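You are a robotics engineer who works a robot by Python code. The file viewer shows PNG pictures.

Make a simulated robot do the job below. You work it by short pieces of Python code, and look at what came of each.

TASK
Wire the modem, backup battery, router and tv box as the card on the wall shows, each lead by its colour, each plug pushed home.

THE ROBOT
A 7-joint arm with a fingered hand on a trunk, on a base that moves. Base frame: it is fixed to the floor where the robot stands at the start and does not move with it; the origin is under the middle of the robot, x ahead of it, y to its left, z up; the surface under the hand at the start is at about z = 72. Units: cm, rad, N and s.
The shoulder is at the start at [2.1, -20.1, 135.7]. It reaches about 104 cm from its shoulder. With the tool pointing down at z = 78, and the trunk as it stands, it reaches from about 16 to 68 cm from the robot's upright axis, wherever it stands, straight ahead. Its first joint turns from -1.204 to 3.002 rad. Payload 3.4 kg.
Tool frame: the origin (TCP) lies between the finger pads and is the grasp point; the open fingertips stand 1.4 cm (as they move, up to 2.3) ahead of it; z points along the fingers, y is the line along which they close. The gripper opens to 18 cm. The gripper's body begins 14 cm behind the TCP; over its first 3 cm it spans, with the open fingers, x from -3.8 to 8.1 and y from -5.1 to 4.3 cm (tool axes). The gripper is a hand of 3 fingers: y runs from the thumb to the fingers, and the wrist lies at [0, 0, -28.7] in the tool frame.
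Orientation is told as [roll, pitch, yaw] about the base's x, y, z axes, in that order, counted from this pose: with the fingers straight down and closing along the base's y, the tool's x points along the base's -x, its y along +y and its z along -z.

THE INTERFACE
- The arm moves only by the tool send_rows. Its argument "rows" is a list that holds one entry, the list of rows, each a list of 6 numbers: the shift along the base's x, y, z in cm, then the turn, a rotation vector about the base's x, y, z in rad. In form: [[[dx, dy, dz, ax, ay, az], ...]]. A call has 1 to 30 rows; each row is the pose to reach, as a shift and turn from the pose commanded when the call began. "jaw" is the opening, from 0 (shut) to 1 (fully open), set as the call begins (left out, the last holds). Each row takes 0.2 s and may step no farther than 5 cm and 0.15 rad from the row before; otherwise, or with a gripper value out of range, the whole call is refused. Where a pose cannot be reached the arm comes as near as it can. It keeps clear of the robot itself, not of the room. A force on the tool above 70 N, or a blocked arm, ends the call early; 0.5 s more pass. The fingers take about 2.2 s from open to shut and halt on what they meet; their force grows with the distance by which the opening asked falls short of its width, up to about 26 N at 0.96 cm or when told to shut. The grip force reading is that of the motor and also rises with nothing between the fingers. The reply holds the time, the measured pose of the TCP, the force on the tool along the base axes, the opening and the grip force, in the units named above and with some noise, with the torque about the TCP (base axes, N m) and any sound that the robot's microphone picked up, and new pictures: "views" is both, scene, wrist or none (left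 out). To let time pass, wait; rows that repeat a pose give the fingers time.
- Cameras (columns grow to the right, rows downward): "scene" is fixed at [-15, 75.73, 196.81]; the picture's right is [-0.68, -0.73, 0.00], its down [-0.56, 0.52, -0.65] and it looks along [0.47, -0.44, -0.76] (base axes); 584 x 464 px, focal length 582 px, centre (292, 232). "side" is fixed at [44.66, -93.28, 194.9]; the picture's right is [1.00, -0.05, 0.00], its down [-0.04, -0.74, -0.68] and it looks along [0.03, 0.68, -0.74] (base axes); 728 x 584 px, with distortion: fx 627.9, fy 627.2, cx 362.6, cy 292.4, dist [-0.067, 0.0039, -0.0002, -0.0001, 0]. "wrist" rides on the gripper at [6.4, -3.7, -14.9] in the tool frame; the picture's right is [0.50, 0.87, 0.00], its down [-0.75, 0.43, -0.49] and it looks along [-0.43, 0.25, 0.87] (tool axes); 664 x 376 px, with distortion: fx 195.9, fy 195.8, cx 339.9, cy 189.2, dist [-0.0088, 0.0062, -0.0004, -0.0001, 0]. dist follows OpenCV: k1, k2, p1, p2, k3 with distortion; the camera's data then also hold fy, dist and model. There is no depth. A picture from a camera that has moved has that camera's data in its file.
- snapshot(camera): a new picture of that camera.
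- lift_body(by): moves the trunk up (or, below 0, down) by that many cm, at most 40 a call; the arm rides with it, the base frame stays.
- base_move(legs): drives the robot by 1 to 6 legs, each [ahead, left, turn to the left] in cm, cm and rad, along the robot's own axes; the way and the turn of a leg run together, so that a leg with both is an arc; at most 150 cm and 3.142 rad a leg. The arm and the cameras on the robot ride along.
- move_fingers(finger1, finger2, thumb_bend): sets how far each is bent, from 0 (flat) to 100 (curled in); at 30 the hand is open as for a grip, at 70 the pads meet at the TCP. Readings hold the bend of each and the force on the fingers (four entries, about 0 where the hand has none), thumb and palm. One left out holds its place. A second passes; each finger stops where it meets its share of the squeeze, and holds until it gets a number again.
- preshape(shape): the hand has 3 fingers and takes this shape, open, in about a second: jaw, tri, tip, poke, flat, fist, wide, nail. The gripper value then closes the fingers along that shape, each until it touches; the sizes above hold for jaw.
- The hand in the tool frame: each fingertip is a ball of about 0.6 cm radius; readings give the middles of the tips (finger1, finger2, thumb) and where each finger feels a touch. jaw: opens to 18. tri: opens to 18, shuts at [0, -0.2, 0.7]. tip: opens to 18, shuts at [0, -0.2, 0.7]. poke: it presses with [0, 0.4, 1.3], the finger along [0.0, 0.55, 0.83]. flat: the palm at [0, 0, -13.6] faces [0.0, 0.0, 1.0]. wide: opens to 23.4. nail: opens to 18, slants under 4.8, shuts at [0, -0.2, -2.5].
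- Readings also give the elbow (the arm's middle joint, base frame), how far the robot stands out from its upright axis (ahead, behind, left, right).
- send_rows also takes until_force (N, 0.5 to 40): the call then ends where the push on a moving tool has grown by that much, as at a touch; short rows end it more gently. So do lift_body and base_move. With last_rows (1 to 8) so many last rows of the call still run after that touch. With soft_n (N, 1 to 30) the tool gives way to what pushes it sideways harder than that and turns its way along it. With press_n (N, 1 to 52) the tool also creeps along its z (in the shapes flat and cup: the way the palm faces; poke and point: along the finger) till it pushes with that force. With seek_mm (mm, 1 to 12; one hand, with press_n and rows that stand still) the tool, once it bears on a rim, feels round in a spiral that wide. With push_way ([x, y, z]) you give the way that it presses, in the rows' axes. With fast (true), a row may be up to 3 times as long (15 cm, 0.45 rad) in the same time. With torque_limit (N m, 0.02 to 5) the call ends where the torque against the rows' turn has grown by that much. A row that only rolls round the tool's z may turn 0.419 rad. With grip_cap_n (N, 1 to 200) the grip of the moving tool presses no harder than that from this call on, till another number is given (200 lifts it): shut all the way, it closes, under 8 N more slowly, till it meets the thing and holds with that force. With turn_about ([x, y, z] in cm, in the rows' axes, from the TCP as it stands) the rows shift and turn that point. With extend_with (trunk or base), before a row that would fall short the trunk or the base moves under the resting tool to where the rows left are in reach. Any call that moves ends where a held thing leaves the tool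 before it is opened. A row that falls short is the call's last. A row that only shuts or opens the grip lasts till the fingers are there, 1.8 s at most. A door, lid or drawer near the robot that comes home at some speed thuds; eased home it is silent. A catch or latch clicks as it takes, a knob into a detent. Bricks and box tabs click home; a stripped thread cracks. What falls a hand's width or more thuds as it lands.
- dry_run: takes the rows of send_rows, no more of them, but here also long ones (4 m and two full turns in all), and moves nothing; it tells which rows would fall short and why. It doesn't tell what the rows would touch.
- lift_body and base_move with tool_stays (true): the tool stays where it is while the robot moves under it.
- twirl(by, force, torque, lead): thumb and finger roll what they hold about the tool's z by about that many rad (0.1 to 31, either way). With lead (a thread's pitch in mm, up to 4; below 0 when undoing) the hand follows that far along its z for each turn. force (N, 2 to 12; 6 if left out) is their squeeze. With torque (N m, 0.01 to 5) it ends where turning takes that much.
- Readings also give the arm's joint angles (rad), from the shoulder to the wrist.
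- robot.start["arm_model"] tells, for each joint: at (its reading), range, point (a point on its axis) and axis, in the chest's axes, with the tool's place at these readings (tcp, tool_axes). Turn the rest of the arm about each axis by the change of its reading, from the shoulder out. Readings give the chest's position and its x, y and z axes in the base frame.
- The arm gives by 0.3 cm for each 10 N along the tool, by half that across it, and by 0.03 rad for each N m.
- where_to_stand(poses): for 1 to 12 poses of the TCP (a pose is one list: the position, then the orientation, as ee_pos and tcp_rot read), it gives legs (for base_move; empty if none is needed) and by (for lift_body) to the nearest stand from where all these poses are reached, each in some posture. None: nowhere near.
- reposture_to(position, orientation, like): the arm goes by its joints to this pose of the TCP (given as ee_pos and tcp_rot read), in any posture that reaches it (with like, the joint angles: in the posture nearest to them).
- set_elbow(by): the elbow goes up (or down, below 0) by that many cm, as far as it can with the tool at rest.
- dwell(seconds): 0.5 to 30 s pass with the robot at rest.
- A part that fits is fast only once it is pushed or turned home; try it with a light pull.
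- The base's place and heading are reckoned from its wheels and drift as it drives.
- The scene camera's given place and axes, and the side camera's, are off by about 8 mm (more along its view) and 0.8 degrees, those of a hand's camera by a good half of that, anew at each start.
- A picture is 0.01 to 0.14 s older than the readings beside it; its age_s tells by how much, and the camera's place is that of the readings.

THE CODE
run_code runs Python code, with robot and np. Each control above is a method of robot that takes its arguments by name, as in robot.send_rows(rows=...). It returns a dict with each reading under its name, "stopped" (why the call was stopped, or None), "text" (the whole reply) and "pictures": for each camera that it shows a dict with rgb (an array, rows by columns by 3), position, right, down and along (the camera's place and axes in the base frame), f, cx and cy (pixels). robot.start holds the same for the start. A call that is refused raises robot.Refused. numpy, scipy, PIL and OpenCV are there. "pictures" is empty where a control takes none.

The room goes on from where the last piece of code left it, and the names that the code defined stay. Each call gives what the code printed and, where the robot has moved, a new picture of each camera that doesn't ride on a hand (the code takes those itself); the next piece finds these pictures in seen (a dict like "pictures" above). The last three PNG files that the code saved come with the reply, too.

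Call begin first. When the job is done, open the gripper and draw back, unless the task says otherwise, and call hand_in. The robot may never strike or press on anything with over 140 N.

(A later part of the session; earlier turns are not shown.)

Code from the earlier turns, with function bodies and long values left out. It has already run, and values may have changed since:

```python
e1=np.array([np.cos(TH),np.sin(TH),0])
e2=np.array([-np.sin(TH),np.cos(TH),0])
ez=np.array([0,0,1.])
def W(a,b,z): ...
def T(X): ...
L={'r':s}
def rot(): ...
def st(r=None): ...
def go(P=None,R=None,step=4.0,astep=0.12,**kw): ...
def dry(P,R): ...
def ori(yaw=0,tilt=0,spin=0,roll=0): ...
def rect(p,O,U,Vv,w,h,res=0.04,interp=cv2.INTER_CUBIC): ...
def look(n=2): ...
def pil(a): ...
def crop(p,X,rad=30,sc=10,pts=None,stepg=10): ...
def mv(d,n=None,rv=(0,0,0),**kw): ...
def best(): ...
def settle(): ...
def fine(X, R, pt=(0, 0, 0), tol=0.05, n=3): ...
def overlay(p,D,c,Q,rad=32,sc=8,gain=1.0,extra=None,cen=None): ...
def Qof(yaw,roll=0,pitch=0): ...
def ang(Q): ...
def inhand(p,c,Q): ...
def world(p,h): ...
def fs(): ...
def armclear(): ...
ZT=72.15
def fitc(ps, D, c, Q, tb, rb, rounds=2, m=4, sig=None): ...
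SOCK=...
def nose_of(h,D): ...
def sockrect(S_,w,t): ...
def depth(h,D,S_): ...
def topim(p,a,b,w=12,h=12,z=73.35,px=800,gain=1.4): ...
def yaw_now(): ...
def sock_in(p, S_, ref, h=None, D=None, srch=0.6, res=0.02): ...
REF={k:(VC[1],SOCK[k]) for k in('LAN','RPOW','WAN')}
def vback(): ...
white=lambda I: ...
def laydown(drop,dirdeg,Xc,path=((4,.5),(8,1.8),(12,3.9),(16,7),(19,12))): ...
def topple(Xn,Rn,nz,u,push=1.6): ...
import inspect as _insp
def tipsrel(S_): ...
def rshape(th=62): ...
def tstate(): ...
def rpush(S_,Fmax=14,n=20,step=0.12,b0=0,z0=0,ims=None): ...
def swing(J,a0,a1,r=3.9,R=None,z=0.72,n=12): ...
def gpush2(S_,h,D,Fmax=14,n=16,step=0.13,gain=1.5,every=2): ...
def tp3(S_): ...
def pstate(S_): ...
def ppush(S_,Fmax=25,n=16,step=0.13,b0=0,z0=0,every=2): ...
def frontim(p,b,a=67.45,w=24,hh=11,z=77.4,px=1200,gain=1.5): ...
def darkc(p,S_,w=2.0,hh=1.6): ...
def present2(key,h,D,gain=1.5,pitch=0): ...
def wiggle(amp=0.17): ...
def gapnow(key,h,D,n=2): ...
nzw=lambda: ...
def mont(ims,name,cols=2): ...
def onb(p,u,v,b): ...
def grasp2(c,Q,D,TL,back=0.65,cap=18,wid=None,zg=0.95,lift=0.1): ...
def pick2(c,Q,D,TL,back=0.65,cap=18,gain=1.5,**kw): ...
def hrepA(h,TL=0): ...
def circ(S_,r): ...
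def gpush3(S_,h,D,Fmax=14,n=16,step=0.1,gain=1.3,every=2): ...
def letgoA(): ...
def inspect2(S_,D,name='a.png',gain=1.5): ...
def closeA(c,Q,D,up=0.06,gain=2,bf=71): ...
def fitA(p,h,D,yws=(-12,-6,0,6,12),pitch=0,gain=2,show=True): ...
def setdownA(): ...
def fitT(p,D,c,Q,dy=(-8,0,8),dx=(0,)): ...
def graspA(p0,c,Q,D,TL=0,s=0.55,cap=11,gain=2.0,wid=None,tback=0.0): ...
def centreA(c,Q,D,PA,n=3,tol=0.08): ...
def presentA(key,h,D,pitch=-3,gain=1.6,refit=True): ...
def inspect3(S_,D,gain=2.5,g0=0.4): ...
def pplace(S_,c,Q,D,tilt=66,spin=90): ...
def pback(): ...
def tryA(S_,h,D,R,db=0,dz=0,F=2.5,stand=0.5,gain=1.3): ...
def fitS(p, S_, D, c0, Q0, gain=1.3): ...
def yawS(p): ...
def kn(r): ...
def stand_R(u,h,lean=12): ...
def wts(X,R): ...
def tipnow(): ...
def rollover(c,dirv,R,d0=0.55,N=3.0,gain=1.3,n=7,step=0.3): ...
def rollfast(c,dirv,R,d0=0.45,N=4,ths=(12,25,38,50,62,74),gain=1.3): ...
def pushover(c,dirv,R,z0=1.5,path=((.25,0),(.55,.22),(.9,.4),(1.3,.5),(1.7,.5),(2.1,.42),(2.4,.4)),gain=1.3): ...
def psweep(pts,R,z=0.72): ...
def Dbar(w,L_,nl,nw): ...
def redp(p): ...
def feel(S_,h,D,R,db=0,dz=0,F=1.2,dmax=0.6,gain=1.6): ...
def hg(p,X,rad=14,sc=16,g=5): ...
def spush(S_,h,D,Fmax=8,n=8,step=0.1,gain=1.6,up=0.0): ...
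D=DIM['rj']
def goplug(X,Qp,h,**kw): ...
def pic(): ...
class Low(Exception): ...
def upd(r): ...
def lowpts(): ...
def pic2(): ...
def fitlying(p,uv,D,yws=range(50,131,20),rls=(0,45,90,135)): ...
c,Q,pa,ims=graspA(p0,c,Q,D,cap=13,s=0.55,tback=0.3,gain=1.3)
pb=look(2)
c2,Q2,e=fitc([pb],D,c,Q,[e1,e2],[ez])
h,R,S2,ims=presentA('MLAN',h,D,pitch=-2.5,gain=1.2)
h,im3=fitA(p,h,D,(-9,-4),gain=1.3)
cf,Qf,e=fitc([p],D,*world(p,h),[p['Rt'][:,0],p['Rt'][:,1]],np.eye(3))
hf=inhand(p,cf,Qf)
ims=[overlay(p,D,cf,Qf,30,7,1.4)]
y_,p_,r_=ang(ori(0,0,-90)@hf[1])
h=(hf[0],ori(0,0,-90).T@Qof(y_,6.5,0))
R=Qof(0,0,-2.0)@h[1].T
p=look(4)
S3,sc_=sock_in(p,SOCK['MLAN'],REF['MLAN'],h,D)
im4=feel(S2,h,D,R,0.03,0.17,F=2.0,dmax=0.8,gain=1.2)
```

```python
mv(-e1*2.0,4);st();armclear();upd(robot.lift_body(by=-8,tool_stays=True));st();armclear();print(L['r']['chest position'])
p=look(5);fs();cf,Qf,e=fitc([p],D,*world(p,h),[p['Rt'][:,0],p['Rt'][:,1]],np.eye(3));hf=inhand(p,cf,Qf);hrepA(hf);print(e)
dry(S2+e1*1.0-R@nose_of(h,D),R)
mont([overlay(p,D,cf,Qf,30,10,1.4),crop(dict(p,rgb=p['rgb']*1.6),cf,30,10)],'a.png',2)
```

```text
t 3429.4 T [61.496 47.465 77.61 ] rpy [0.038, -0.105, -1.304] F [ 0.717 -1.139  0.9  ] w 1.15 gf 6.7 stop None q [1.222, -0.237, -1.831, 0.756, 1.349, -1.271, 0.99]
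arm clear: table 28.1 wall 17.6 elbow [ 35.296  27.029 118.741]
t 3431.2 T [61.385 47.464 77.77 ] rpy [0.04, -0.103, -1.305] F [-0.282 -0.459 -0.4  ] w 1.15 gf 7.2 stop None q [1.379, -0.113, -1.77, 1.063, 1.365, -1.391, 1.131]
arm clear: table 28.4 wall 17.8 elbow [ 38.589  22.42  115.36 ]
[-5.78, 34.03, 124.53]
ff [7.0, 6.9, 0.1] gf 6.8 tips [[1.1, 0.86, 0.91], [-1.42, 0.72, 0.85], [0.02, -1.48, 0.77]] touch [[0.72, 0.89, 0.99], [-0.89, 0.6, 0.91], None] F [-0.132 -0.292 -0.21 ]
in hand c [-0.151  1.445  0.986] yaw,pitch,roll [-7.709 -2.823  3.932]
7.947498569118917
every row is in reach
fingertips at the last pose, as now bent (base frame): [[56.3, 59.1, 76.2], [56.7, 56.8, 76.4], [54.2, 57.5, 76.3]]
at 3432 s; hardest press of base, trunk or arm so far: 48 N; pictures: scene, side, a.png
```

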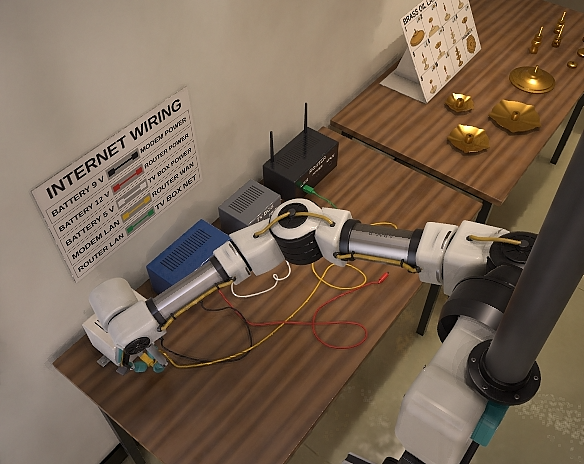

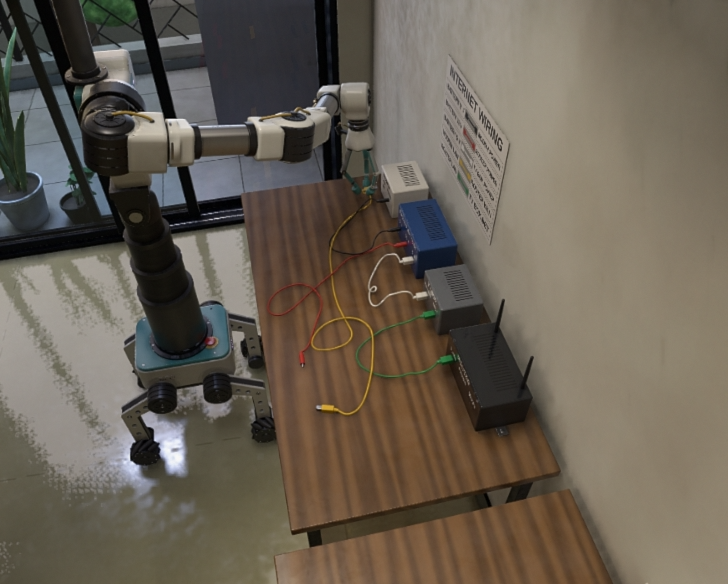

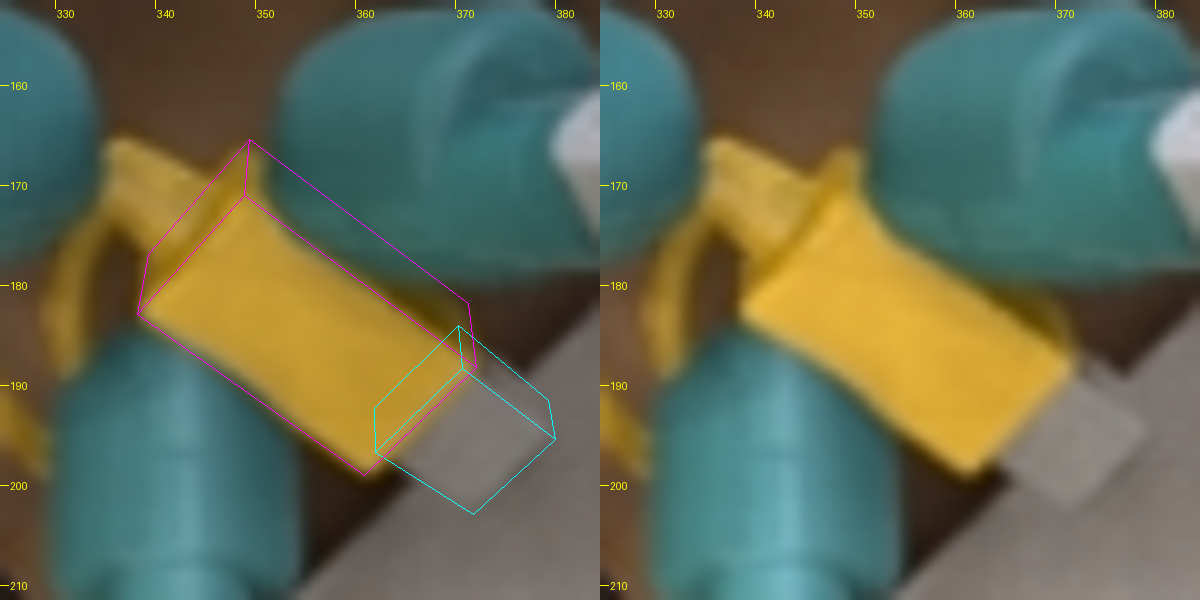

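```python
for pp,(cc,QQ) in ((pb,(c2,Q2)),(pa,world(pa,(np.array([-0.074,1.565,0.669]),ori(0,0,-90).T@Qof(0))))):
    cf_,Qf_,e=fitc([pp],D,cc,QQ,[pp['Rt'][:,0],pp['Rt'][:,1]],np.eye(3));print('on table: fit says yaw,pitch,roll',ang(Qf_),round(e,1))
    cf_,Qf_,e=fitc([pp],D,cc,QQ,np.eye(3),np.eye(3));print('   free z',ang(Qf_),T(cf_)[2]-ZT,round(e,1))
cf_,Qf_,e=fitc([p],D,cf,Qf,np.eye(3),np.eye(3));hrepA(inhand(p,cf_,Qf_));print(e)
mont([crop(dict(pb,rgb=pb['rgb']*2),c2,24,14),crop(dict(p,rgb=p['rgb']*1.6),cf,24,14)],'a.png',2)
```

```text
on table: fit says yaw,pitch,roll [52.784 -0.92   0.363] 11.2
   free z [51.638  2.874  1.743] 1.1872130855029184 10.9
on table: fit says yaw,pitch,roll [45.948 -0.498 -0.925] 7.9
   free z [45.504  0.376 -1.328] 0.767465904592143 7.9
in hand c [-0.15   1.444  0.988] yaw,pitch,roll [-7.74  -2.644  4.015]
7.9240701415648545
at 3432 s; hardest press of base, trunk or arm so far: 48 N; pictures: a.png
```

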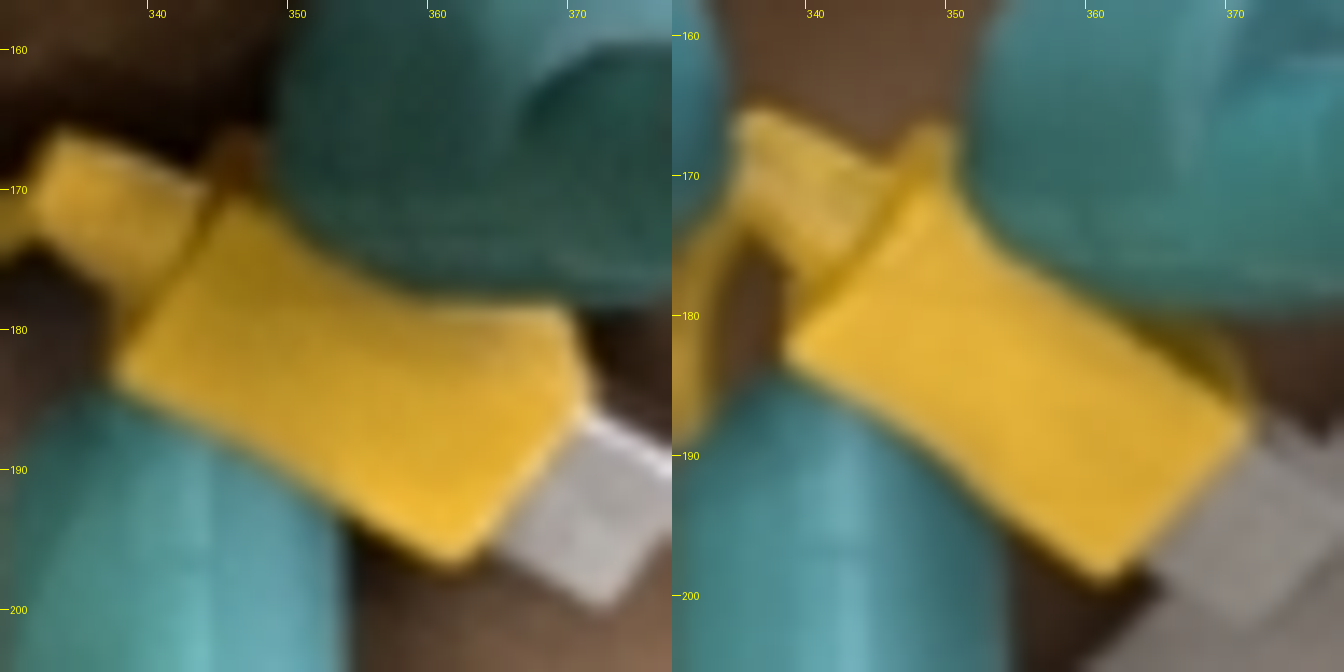

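```python
h=(hf[0],ori(0,0,-90).T@Qof(-7.7,5.0,-2.5));R=Qof(0,0,-2.0)@h[1].T
S_=SOCK['MLAN'];fine(S_-e1*1.0,R,nose_of(h,D),n=3);p=look(4);S2,sc_=sock_in(p,S_,REF['MLAN'],h,D);print(T(S2-S_),sc_,T(darkc(p,S2,2.2,1.8)-S_))
ims=[overlay(p,D,*world(p,h),24,9,1.4,[sockrect(S2,D['nw']+.1,D['nt']+.1)],S_-e1*1.5)]
def feel(S_,h,D,R,db=0,dz=0,F=1.2,dmax=0.6,gain=1.6):
    nz=nose_of(h,D);cur=depth(h,D,S_)
    if cur[0]>-0.3: mv(-e1*(cur[0]+0.4),3)
    fine(S_-e1*0.4+e2*db+ez*dz,R,nz,tol=0.04,n=3);d=depth(h,D,S_)
    for k in range(14):
        corr=np.clip((np.array([db,dz])-d[1:])*0.5,-.05,.05)*(d[0]<-0.1)
        mv(e1*0.1+e2*corr[0]+ez*corr[1],1);r=upd(robot.dwell(seconds=0.6));Fm=T(r['mean force']);d=depth(h,D,S_)
        knk=any(t is not None and t[2]<-0.8 for t in (r.get('touch') or []))
        print(np.round(d,2),np.round(Fm,1),r['finger forces'][:2],r['finger forces'][4],'KNUCKLE' if knk else '')
        if -Fm[0]>F or d[0]>dmax or knk: break
    p=look(3);fs()
    return [overlay(p,D,*world(p,h),24,9,gain,[circ(S_,.3) if D['round'] else sockrect(S_,D['nw']+.1,D['nt']+.1)],S_-e1*1.5),crop(dict(p,rgb=p['rgb']*gain*1.8),S_-e1*1.5,24,9)]
im4=feel(S2,h,D,R,0.0,0.08,F=2.0,dmax=0.7,gain=1.2);mont(ims+im4,'a.png',4)
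```

```text
[-0.    0.1  -0.06] 0.9539547 [-0.     0.081 -0.13 ]
[-0.38 -0.16  0.19] [-0.  -0.  -0.4] [6.9, 6.9] 0.4 
[-0.2  -0.03  0.02] [ 0.1 -0.3 -0. ] [6.7, 6.9] 0.2 
[-0.13  0.07  0.03] [-0.1 -0.3 -0.6] [6.9, 7.0] 0.3 
[-0.05 -0.03  0.09] [ 0.4  0.2 -0.5] [6.8, 6.9] 0.4 
[0.07 0.04 0.05] [-1.2  0.1  0. ] [6.9, 6.8] 0.3 
[0.08 0.03 0.06] [-1.1 -0.   0.1] [6.8, 6.7] 0.4 
[ 0.13 -0.06  0.08] [-2.6 -0.5  0. ] [6.6, 6.9] 0.7 
ff [6.7, 6.9, 0.1] gf 7.9 tips [[1.1, 0.86, 0.91], [-1.35, 0.65, 0.92], [0.02, -1.48, 0.77]] touch [[0.77, 0.77, 0.93], [-0.89, 0.67, 0.96], [0.05, -1.01, 0.97]] F [-1.679 -0.38  -0.06 ]
at 3451 s; hardest press of base, trunk or arm so far: 48 N; pictures: scene, side, a.png
```

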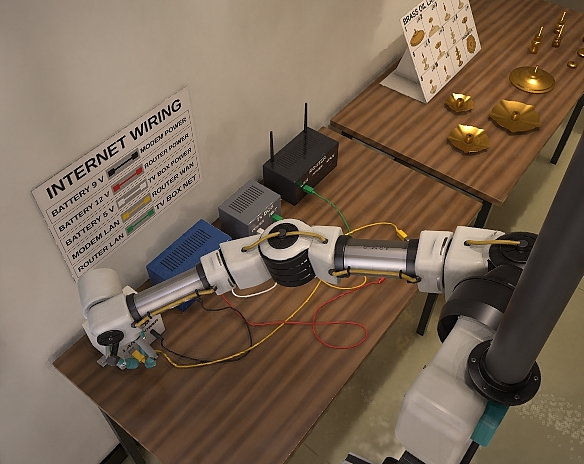

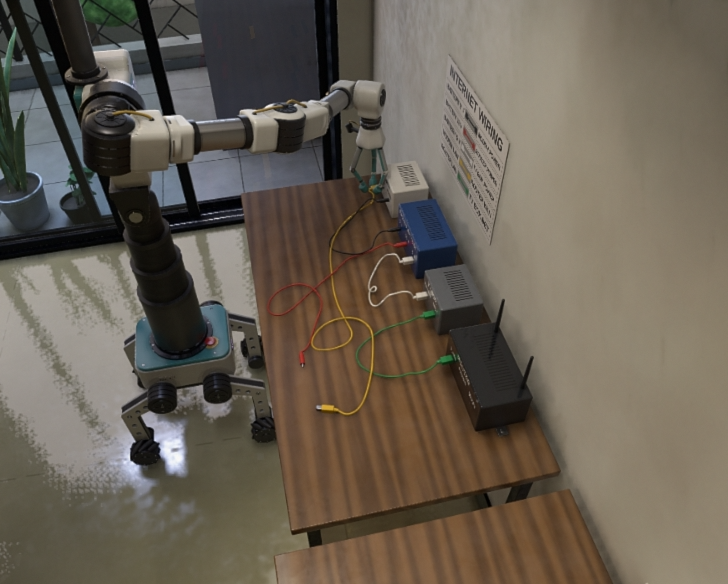

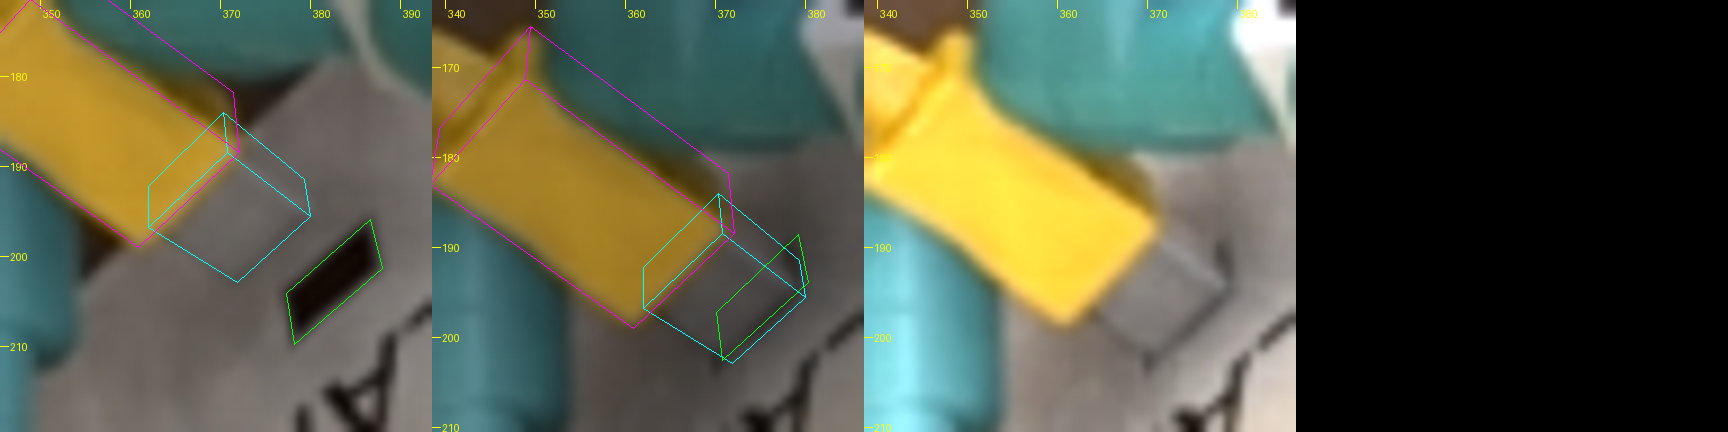

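```python
print(REF.keys())
ims=[]
for k in ('MLAN','LAN','NET','WAN'):
    if k in REF:
        pr,Sr=REF[k];I=rect(pr,Sr,-e2,-ez,3,3,0.0075);g=255/np.percentile(I,95);ims.append(pil(I*g));G=I.mean(2);bg=np.median(G[[0,-1]]);m=np.clip((bg-G)/(bg-G.min()),0,1)
        print(k,'w %.2f h %.2f'%((m[180:220].mean(0)>.5).sum()*.0075,(m[:,180:220].mean(1)>.5).sum()*.0075))
mont(ims,'a.png',4)
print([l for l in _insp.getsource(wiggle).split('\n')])
```

```text
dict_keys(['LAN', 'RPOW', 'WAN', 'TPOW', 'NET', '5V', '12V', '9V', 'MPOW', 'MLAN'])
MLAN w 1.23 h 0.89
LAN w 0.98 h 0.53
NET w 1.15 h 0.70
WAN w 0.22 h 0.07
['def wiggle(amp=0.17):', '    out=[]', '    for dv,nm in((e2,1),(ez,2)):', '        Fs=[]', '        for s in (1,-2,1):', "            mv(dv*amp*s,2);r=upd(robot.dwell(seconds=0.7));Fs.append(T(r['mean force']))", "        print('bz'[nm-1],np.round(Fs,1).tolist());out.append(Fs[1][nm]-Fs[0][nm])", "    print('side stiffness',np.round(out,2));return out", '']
at 3451 s; hardest press of base, trunk or arm so far: 48 N; pictures: a.png
```

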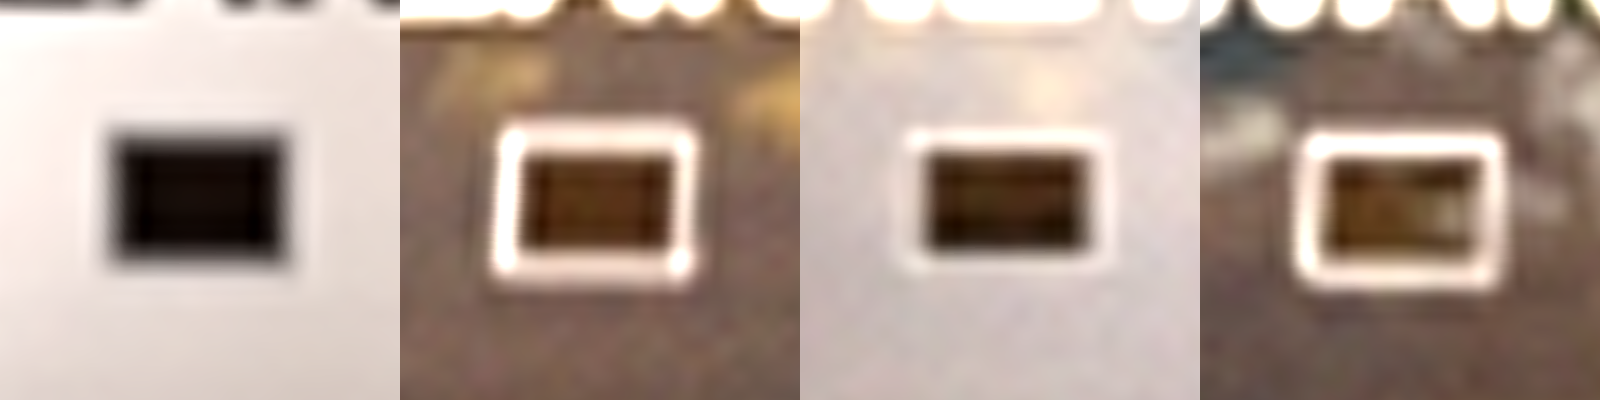

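```python
def nosepic(): p=look(3);return crop(dict(p,rgb=p['rgb']*2.0),S2-e1*1.2,20,11,stepg=5)
ims=[nosepic()]
for k in range(3):
    spush(S2,h,D,Fmax=8,n=2,gain=1.3);ims.append(nosepic())
    if -T(L['r']['mean force'])[0]>7.5 or any(t is not None and t[2]<-0.8 for t in (L['r'].get('touch') or [])): break
mont(ims,'a.png',4)
```

```text
nose [ 0.14 -0.06  0.08] F [-5.  -0.5  0.2] ff [7.3, 6.6] 4.0 [[0.7, 0.79, 0.88], [-0.8, 0.68, 0.86], [0.11, -1.05, 1.16]] None
nose [ 0.25 -0.08  0.02] F [-6.2 -0.3 -0.5] ff [6.6, 6.6] 4.5 [[0.71, 0.84, 0.87], [-0.89, 0.54, 0.9], [0.01, -0.91, 1.21]] None
nose [ 0.22 -0.08 -0.06] F [-6.5 -1.4 -0.9] ff [6.6, 6.6] 4.7 [[0.78, 0.82, 0.85], [-0.97, 0.61, 0.89], [0.04, -0.92, 1.19]] None
nose [ 0.5   0.   -0.08] F [-6.5 -0.8 -0.3] ff [6.8, 7.3] 0.5 [[0.73, 0.6, 0.92], [-0.91, 0.48, 0.89], [0.09, -1.34, 1.09]] None
nose [ 0.4   0.03 -0.06] F [-7.3 -0.5 -0.4] ff [7.2, 7.1] 5.7 [[0.73, 0.62, 1.01], [-0.79, 0.56, 0.84], [-0.08, -1.0, 1.21]] None
nose [ 0.59  0.04 -0.06] F [-9.2 -0.5 -1. ] ff [6.9, 8.0] 6.1 [[0.71, 0.74, 0.88], [-0.89, 0.52, 0.88], [0.01, -0.98, 1.18]] None
at 3466 s; hardest press of base, trunk or arm so far: 48 N; pictures: scene, side, a.png
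```

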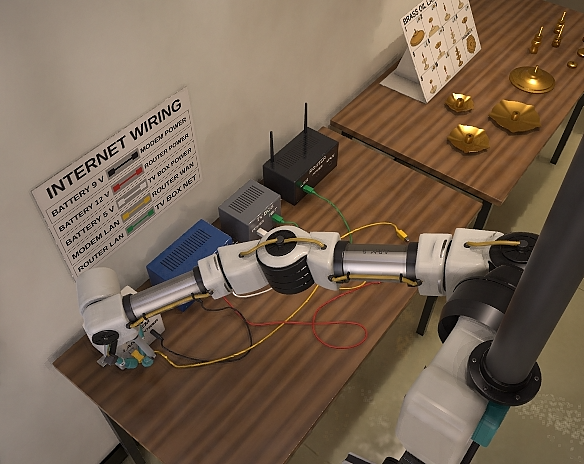

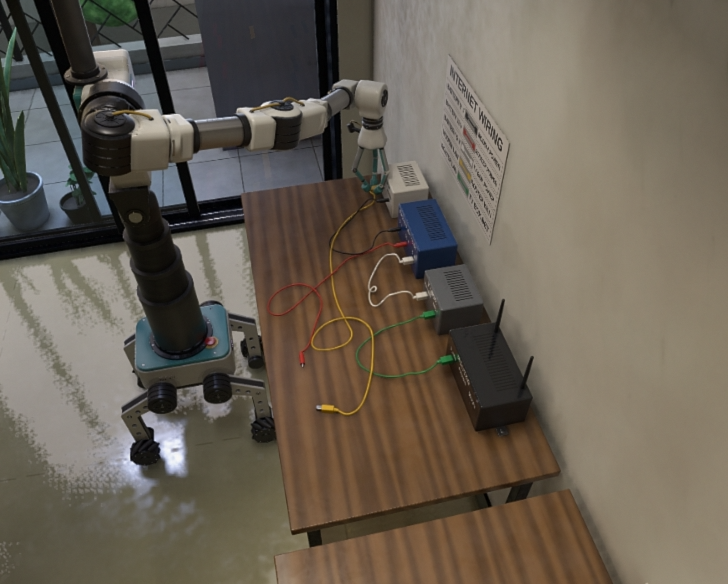

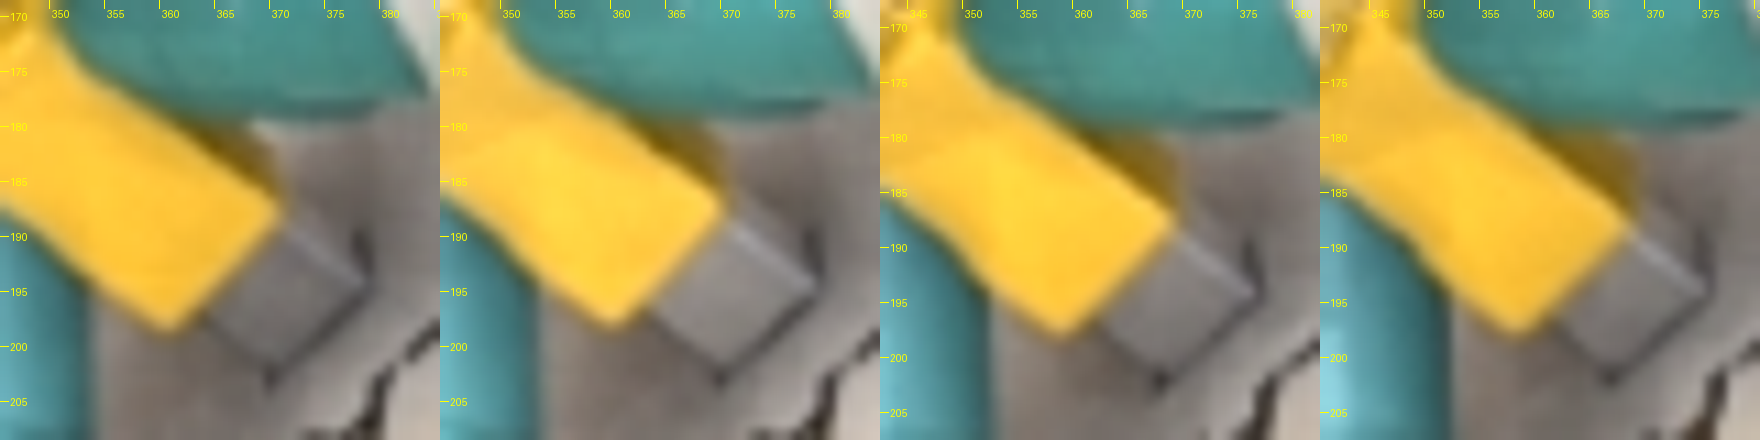

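```python
def plugw(h,show=True):
    p=look(4);cw,Qw=world(p,h);cw,Qw,e=fitc([p],D,cw,Qw,[p['Rt'][:,0],p['Rt'][:,1]],np.eye(3));hh=inhand(p,cw,Qw)
    print('world ypr',np.round(ang(Qw),1),'nose',np.round(T(cw+Qw[:,0]*(D['L']/2+D['nl'])-S2),2),round(e,1));hrepA(hh);return hh,overlay(p,D,cw,Qw,30,7,1.5,[sockrect(S2,D['nw']+.1,D['nt']+.1)])
hh,im=plugw(h);ims=[im]
for k in range(7):
    mv(-e1*0.13,1);r=upd(robot.dwell(seconds=0.6));F=T(r['mean force']);print(np.round(depth(h,D,S2),2),np.round(F,1),r['finger forces'][4])
    if F[0]>0.9: break
hh,im=plugw(hh);mont(ims+[im,nosepic()],'a.png',3)
```

```text
world ypr [-3.7  1.4  5.8] nose [ 0.36 -0.08 -0.19] 6.7
in hand c [-0.101  1.225  0.986] yaw,pitch,roll [-10.737   0.901  10.671]
[ 0.47 -0.    0.05] [-6.  -0.5 -0.6] 5.3
[0.45 0.01 0.09] [-5.  -0.4 -0.6] 4.9
[ 0.27 -0.03 -0.04] [-3.5 -0.1 -0.6] 3.7
[ 0.32 -0.08  0.05] [-2.4  0.5 -0.4] 1.2
[0.26 0.04 0.09] [0.3 0.  0. ] 0.0
[0.13 0.02 0.16] [ 0.8  0.3 -0.2] 0.0
[-0.11 -0.03  0.02] [-0.   0.1 -0.2] 0.0
world ypr [-2.7 -1.3  3.6] nose [-0.06 -0.12 -0.  ] 8.0
in hand c [-0.141  1.496  0.986] yaw,pitch,roll [-9.952 -1.518  8.477]
at 3478 s; hardest press of base, trunk or arm so far: 48 N; pictures: scene, side, a.png
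```

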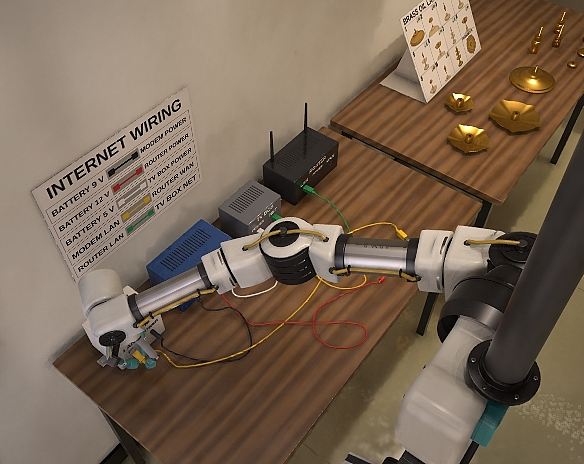

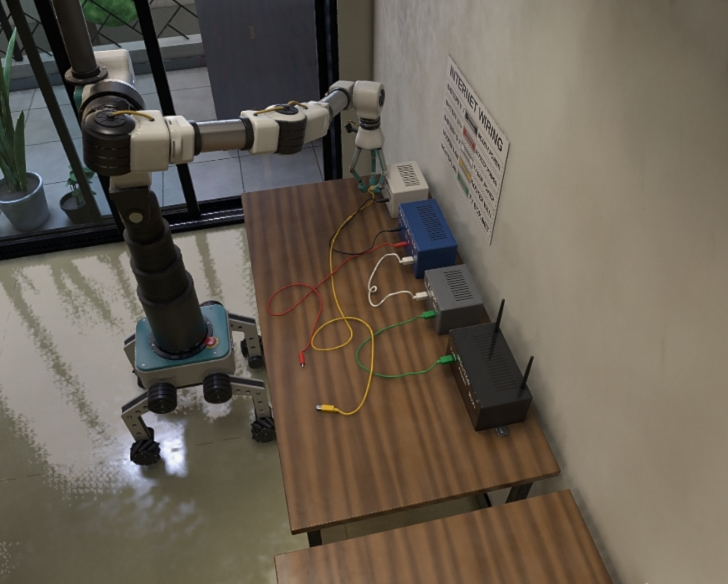

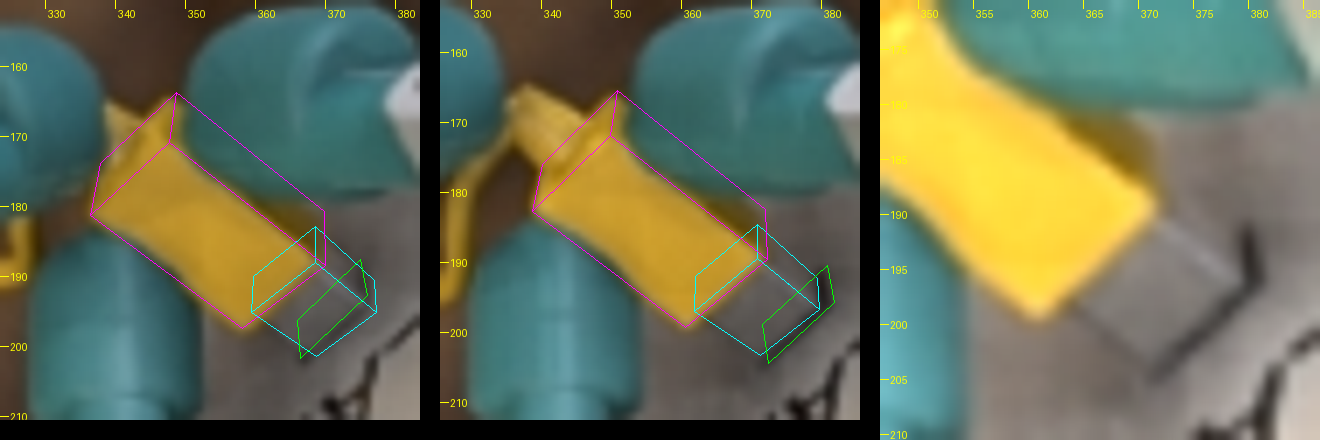

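```python
h=hh;R=Qof(0,2.0,-1.0)@h[1].T
im4=feel(S2,h,D,R,0.0,0.03,F=3.0,dmax=0.5,gain=1.2)
pin=np.array([-0.1,0.8,0.9]);print('hand yaw',yaw_now()+90,'tilt',np.degrees(np.arcsin(T(rot()[:,2])[0])))
for k in range(3):
    mv([0,0,0],3,rv=ez*np.radians(-3)-e2*np.radians(1.0),turn_about=list(map(float,rot()@pin)));settle();fs()
h,im=plugw(h);print('hand yaw',yaw_now()+90,'tilt',np.degrees(np.arcsin(T(rot()[:,2])[0])));mont(im4+[im,nosepic()],'a.png',4)
```

```text
[-0.37  0.03  0.06] [ 0.2  0.4 -0.2] [7.1, 7.0] 0.1 
[-0.23 -0.03  0.02] [0.1 0.1 0.2] [7.1, 7.1] 0.0 
[-0.13  0.03 -0.1 ] [0.2 0.  0. ] [7.1, 7.1] 0.0 
[ 0.04 -0.05  0.06] [-0.1 -0.1 -0. ] [7.0, 7.0] 0.0 
[ 0.05 -0.04  0.03] [-0.2  0.  -0.1] [7.1, 7.0] 0.0 
[ 0.16 -0.05  0.01] [-1.8  0.3 -0. ] [6.7, 6.9] 0.0 
[ 0.31 -0.06  0.05] [-2.6  0.1 -0.3] [6.8, 6.8] 0.3 
[ 0.29 -0.1   0.01] [-3.8 -0.7  0.4] [6.7, 7.0] 0.7 
ff [6.6, 7.0, 0.0] gf 7.5 tips [[1.12, 0.93, 0.89], [-1.29, 0.44, 0.94], [0.0, -1.51, 0.84]] touch [[0.7, 0.81, 0.88], [-0.94, 0.57, 0.78], [0.16, -1.13, 1.08]] F [-3.479 -0.576  0.26 ]
hand yaw 9.69576855774865 tilt -0.8968755623593174
ff [7.2, 6.5, 0.0] gf 8.1 tips [[1.12, 0.93, 0.89], [-1.25, 0.6, 0.98], [-0.01, -1.19, 0.78]] touch [[0.78, 0.86, 0.94], [-0.86, 0.67, 0.91], [0.06, -1.06, 1.16]] F [-3.571 -0.286  0.09 ]
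ff [7.7, 6.0, 0.1] gf 7.9 tips [[1.18, 0.9, 0.94], [-1.25, 0.6, 0.98], [0.09, -0.83, 0.68]] touch [[0.8, 0.81, 0.85], [-0.78, 0.71, 0.85], [0.07, -0.84, 1.21]] F [-3.18   0.509 -0.44 ]
ff [7.9, 5.8, 0.1] gf 7.8 tips [[1.18, 0.9, 0.94], [-1.22, 0.79, 0.91], [0.09, -0.83, 0.68]] touch [[0.8, 0.78, 0.93], [-0.76, 0.69, 0.76], [0.06, -0.81, 1.22]] F [-2.858  0.666 -1.06 ]
world ypr [-3.3 -3.1  4. ] nose [-0.06  0.04  0.04] 7.9
in hand c [0.134 1.324 0.986] yaw,pitch,roll [-4.099 -1.343 10.189]
hand yaw 0.6475720592273575 tilt 1.373312434411337
at 3500 s; hardest press of base, trunk or arm so far: 48 N; pictures: scene, side, a.png
```

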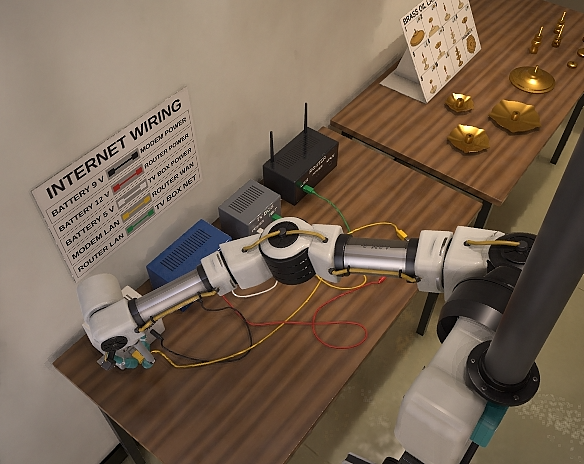

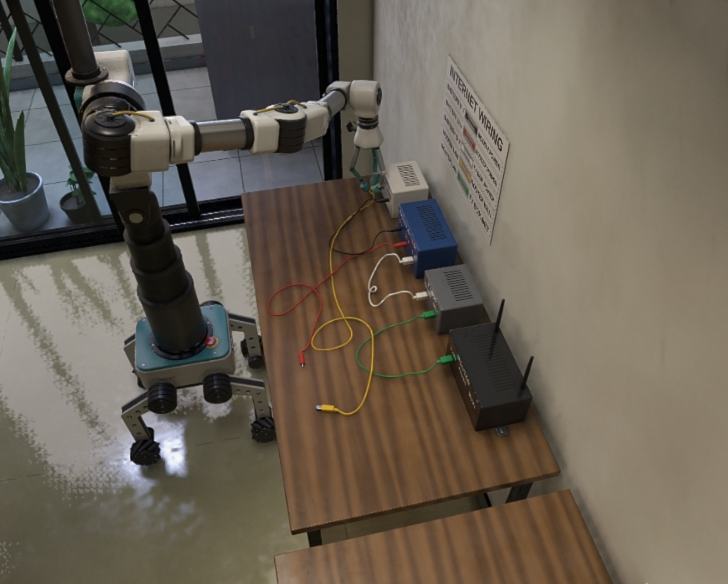

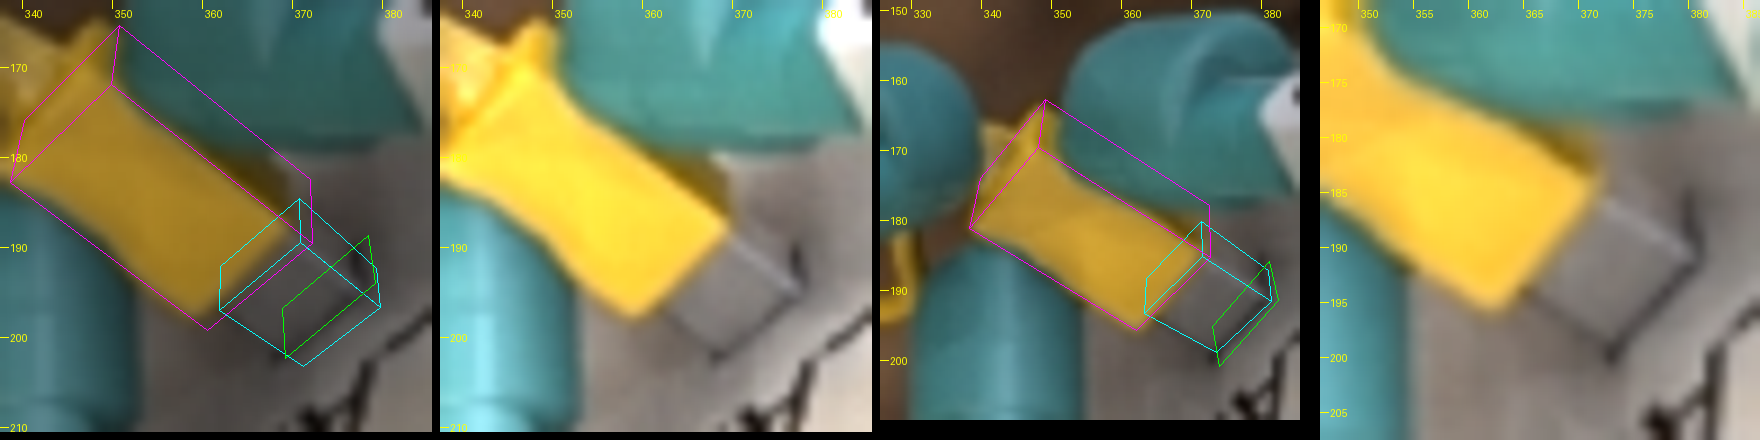

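```python
upd(robot.move_fingers(thumb_bend=61));settle();fs();mv(-e1*1.2,4);mv(-e1*3.0,3)
p=look(3);cw,Qw,e=fitc([p],D,*world(p,h),[p['Rt'][:,0],p['Rt'][:,1]],np.eye(3));h=inhand(p,cw,Qw);hrepA(h)
goplug(W(60,48.5,ZT+1.6),Qof(0,3,0),h,step=1);armclear();r=mv(-ez*1.2,10,until_force=1.5);settle();fs()
upd(robot.move_fingers(finger1=64,finger2=64));settle();fs();p=look(3)
c,Q=world(p,h);c[2]=ZT+.6;c,Q,e=fitT(p,D,c,Qof(ang(Q)[0]),(-5,0,5),(-.2,0,.2));print(T(c),ang(Q),e,inhand(p,c,Q)[0])
mont([overlay(p,D,c,Q,34,8,1.4),topim(p,59,47,12,12,72.8,544,1.4)],'a.png',2)
```

```text
ff [6.2, 5.9, 0.0] gf 6.0 tips [[1.25, 0.83, 0.89], [-1.22, 0.79, 0.91], [-0.03, -2.45, 0.7]] touch [[0.87, 0.78, 0.84], [-0.86, 0.73, 0.79], None] F [-2.252  0.003  0.08 ]
in hand c [0.077 1.452 0.986] yaw,pitch,roll [-3.769 -7.742  6.35 ]
arm clear: table 26.3 wall 15.3 elbow [ 37.272  25.83  113.134]
ff [6.6, 6.5, 0.0] gf 6.5 tips [[1.32, 0.98, 1.03], [-1.09, 0.74, 0.86], [-0.03, -2.45, 0.7]] touch [[0.9, 0.9, 1.09], [-0.69, 0.84, 0.87], None] F [-0.101  0.18   1.14 ]
ff [0.0, 0.1, 0.0] gf 0.0 tips [[1.69, 1.02, 0.67], [-1.69, 0.97, 0.71], [-0.07, -2.61, 0.78]] touch None F [ 0.027 -0.197  0.17 ]
[60.167 48.335 72.75 ] [15.379  0.     0.   ] 7.923609189393102 [-0.083  1.67   1.106]
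at 3513 s; hardest press of base, trunk or arm so far: 48 N; pictures: scene, side, a.png
```

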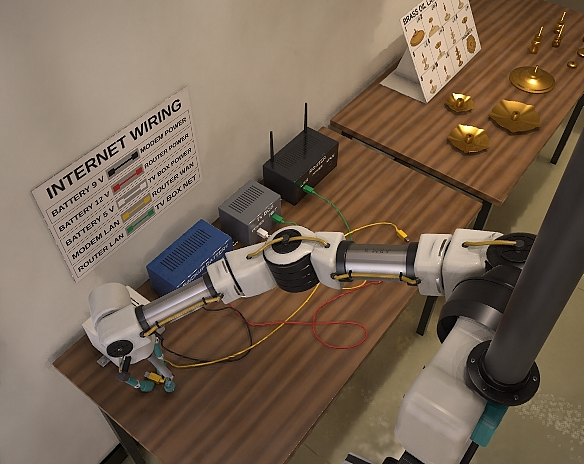

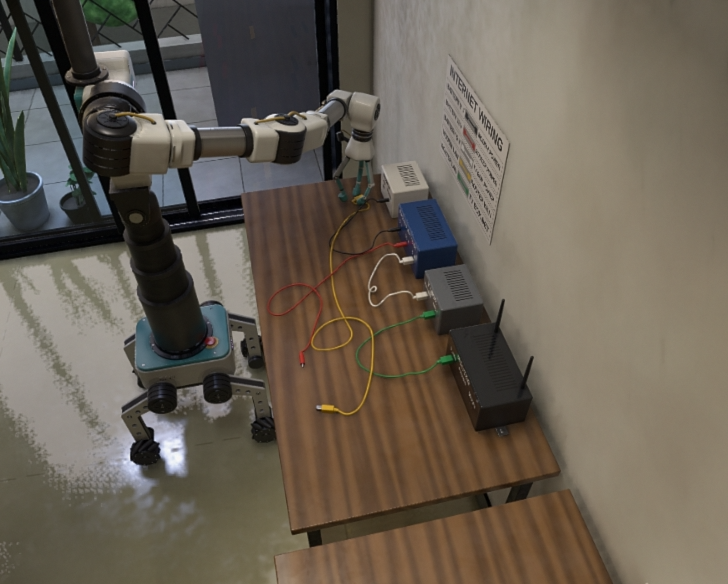

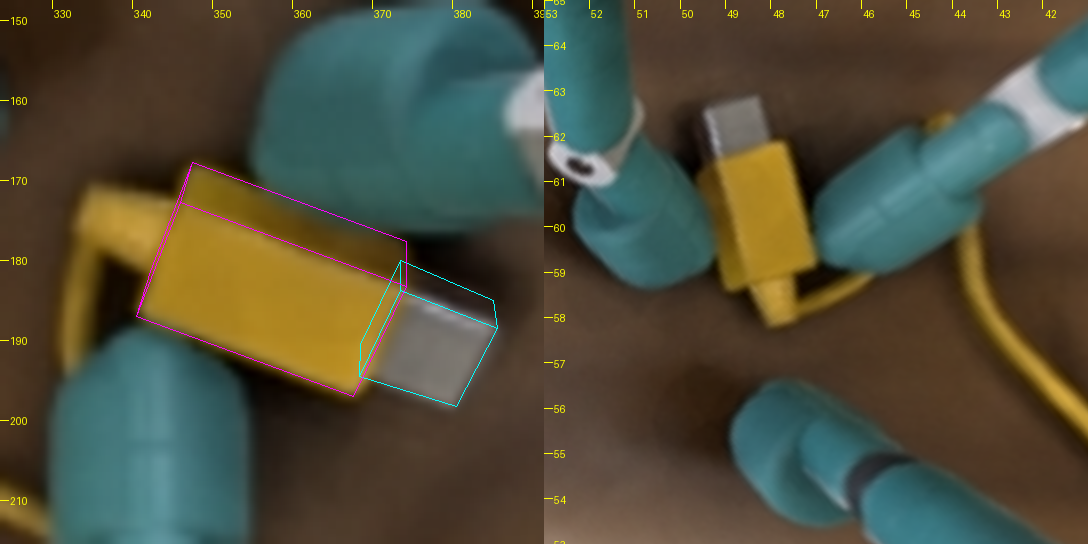

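```python
upd(robot.move_fingers(finger1=63,finger2=63));PA=np.array([0,1.5,.72]);R=ori(ang(Q)[0],0,-90);X=c.copy();X[2]=ZT+1.0
go(X-R@PA,R,step=.5,astep=.04);fine(X,R,PA,n=2);c,Q,p=centreA(c,Q,D,PA,n=1)
for k in range(8):
    r=upd(robot.dwell(seconds=0.5));ff=r['finger forces'];P,Rt=best();z=(P+Rt@PA)[2]-ZT
    if max(ff[0],ff[1],ff[4])>0.25 or z<0.66: break
    mv([0,0,-0.07],1)
print(z,ff);c,Q,p=centreA(c,Q,D,PA,n=1);fs();print(T(p['Pt']+p['Rt']@PA)[2]-ZT,ang(Q),yaw_now()+90);ims=[overlay(p,D,c,Q,34,6,1.3)]
for b_ in (65,66.2):
    upd(robot.move_fingers(finger1=b_,finger2=b_));settle();fs();print(L['r']['bend'])
p=look(2);armclear();mont(ims+[overlay(p,D,c,Q,34,6,1.3)],'a.png',4)
```

```text
in tool [-0.2   1.99  1.18] 6.2 table f 0.1
in tool [0.   1.69 1.15] 8.1 table f 0.1
0.6139425405892638 [0.2, 0.1, 0.0, 0.1, 0.0, 0.1]
in tool [0.05 1.61 0.73] 9.1 table f 0.1
ff [0.1, 0.0, 0.0] gf 0.4 tips [[1.93, 1.1, 0.67], [-1.9, 1.08, 0.64], [-0.07, -2.61, 0.78]] touch None F [-0.197  0.623  0.19 ]
0.6138546706410892 [23.702  0.     0.   ] 15.39824418743305
ff [0.2, 0.0, 0.1] gf 0.6 tips [[1.64, 0.91, 0.74], [-1.55, 0.9, 0.71], [-0.07, -2.61, 0.78]] touch None F [ 0.014 -0.155  0.45 ]
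[65.0, 65.0, 61.0]
ff [1.2, 1.4, 0.0] gf 1.0 tips [[1.44, 0.85, 0.69], [-1.1, 0.62, 0.64], [-0.07, -2.61, 0.78]] touch [[1.01, 0.79, 0.72], [-0.57, 0.71, 0.72], None] F [-0.105 -0.256 -0.16 ]
[65.0, 67.0, 61.0]
arm clear: table 25.0 wall 18.7 elbow [ 38.066  19.989 111.991]
at 3534 s; hardest press of base, trunk or arm so far: 48 N; pictures: scene, side, a.png
```

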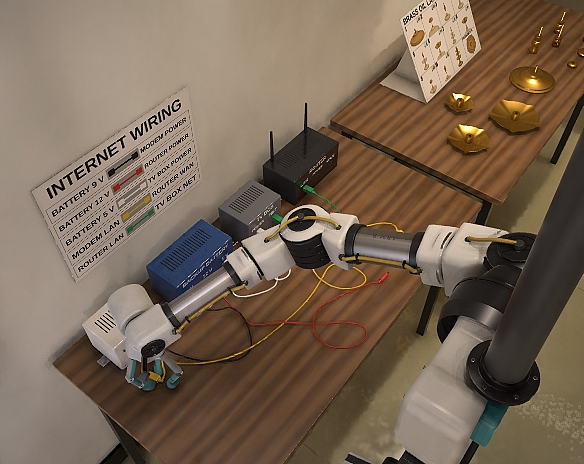

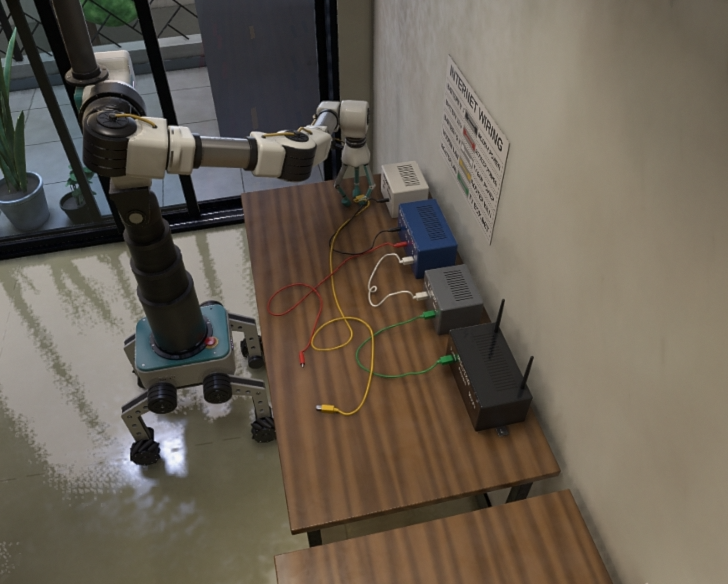

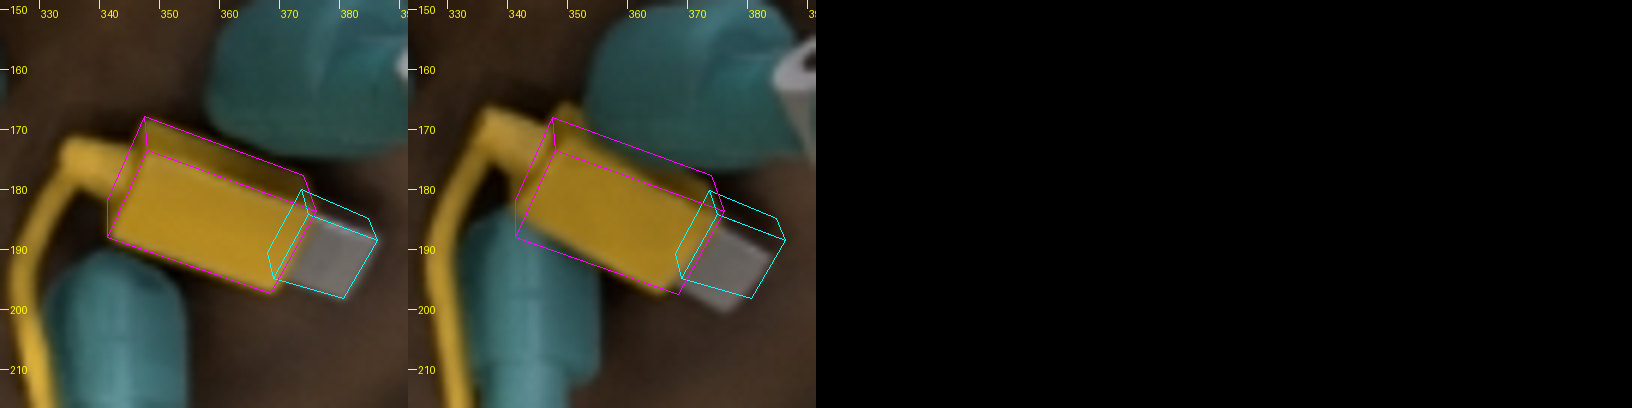

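```python
mv(ez*0.04,1);upd(robot.move_fingers(finger1=68.5));settle();fs();print(L['r']['bend'])
upd(robot.move_fingers(finger1=69.3,finger2=69.3));settle();fs();print(L['r']['bend'])
pb=look(3);c2,Q2,e=fitT(pb,D,c,Q,(-10,-5,0),(0,.15));h0=inhand(pb,c2,Q2);hrepA(h0)
mv(ez*1.0,4);settle();fs();h,im=plugw(h0);mont([overlay(pb,D,c2,Q2,30,7,1.3),im],'a.png',4)
```

```text
ff [3.2, 3.1, 0.0] gf 3.4 tips [[1.37, 1.07, 0.78], [-1.1, 0.62, 0.64], [-0.07, -2.61, 0.78]] touch [[0.98, 0.98, 0.82], [-0.58, 0.86, 0.68], None] F [0.037 0.156 0.39 ]
[65.0, 67.0, 61.0]
ff [3.8, 2.5, 0.0] gf 2.9 tips [[1.47, -0.13, 0.84], [-1.11, 0.38, 0.75], [-0.07, -2.61, 0.78]] touch [[1.08, 0.0, 1.11], [-0.63, 0.27, 0.87], None] F [0.449 0.247 0.95 ]
[67.0, 68.0, 61.0]
in hand c [0.383 0.764 0.781] yaw,pitch,roll [15.998 -0.2    0.006]
ff [2.4, 2.2, 0.0] gf 2.4 tips [[1.55, -0.22, 0.87], [-1.11, 0.38, 0.75], [-0.07, -2.61, 0.78]] touch [[1.1, 0.02, 0.83], [-0.5, 0.2, 0.81], None] F [0.104 0.134 0.21 ]
world ypr [33.6 -1.2  1.1] nose [-5.76  2.08 -2.78] 8.4
in hand c [0.439 0.721 0.781] yaw,pitch,roll [18.212 -1.322  1.203]
at 3542 s; hardest press of base, trunk or arm so far: 48 N; pictures: scene, side, a.png
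```

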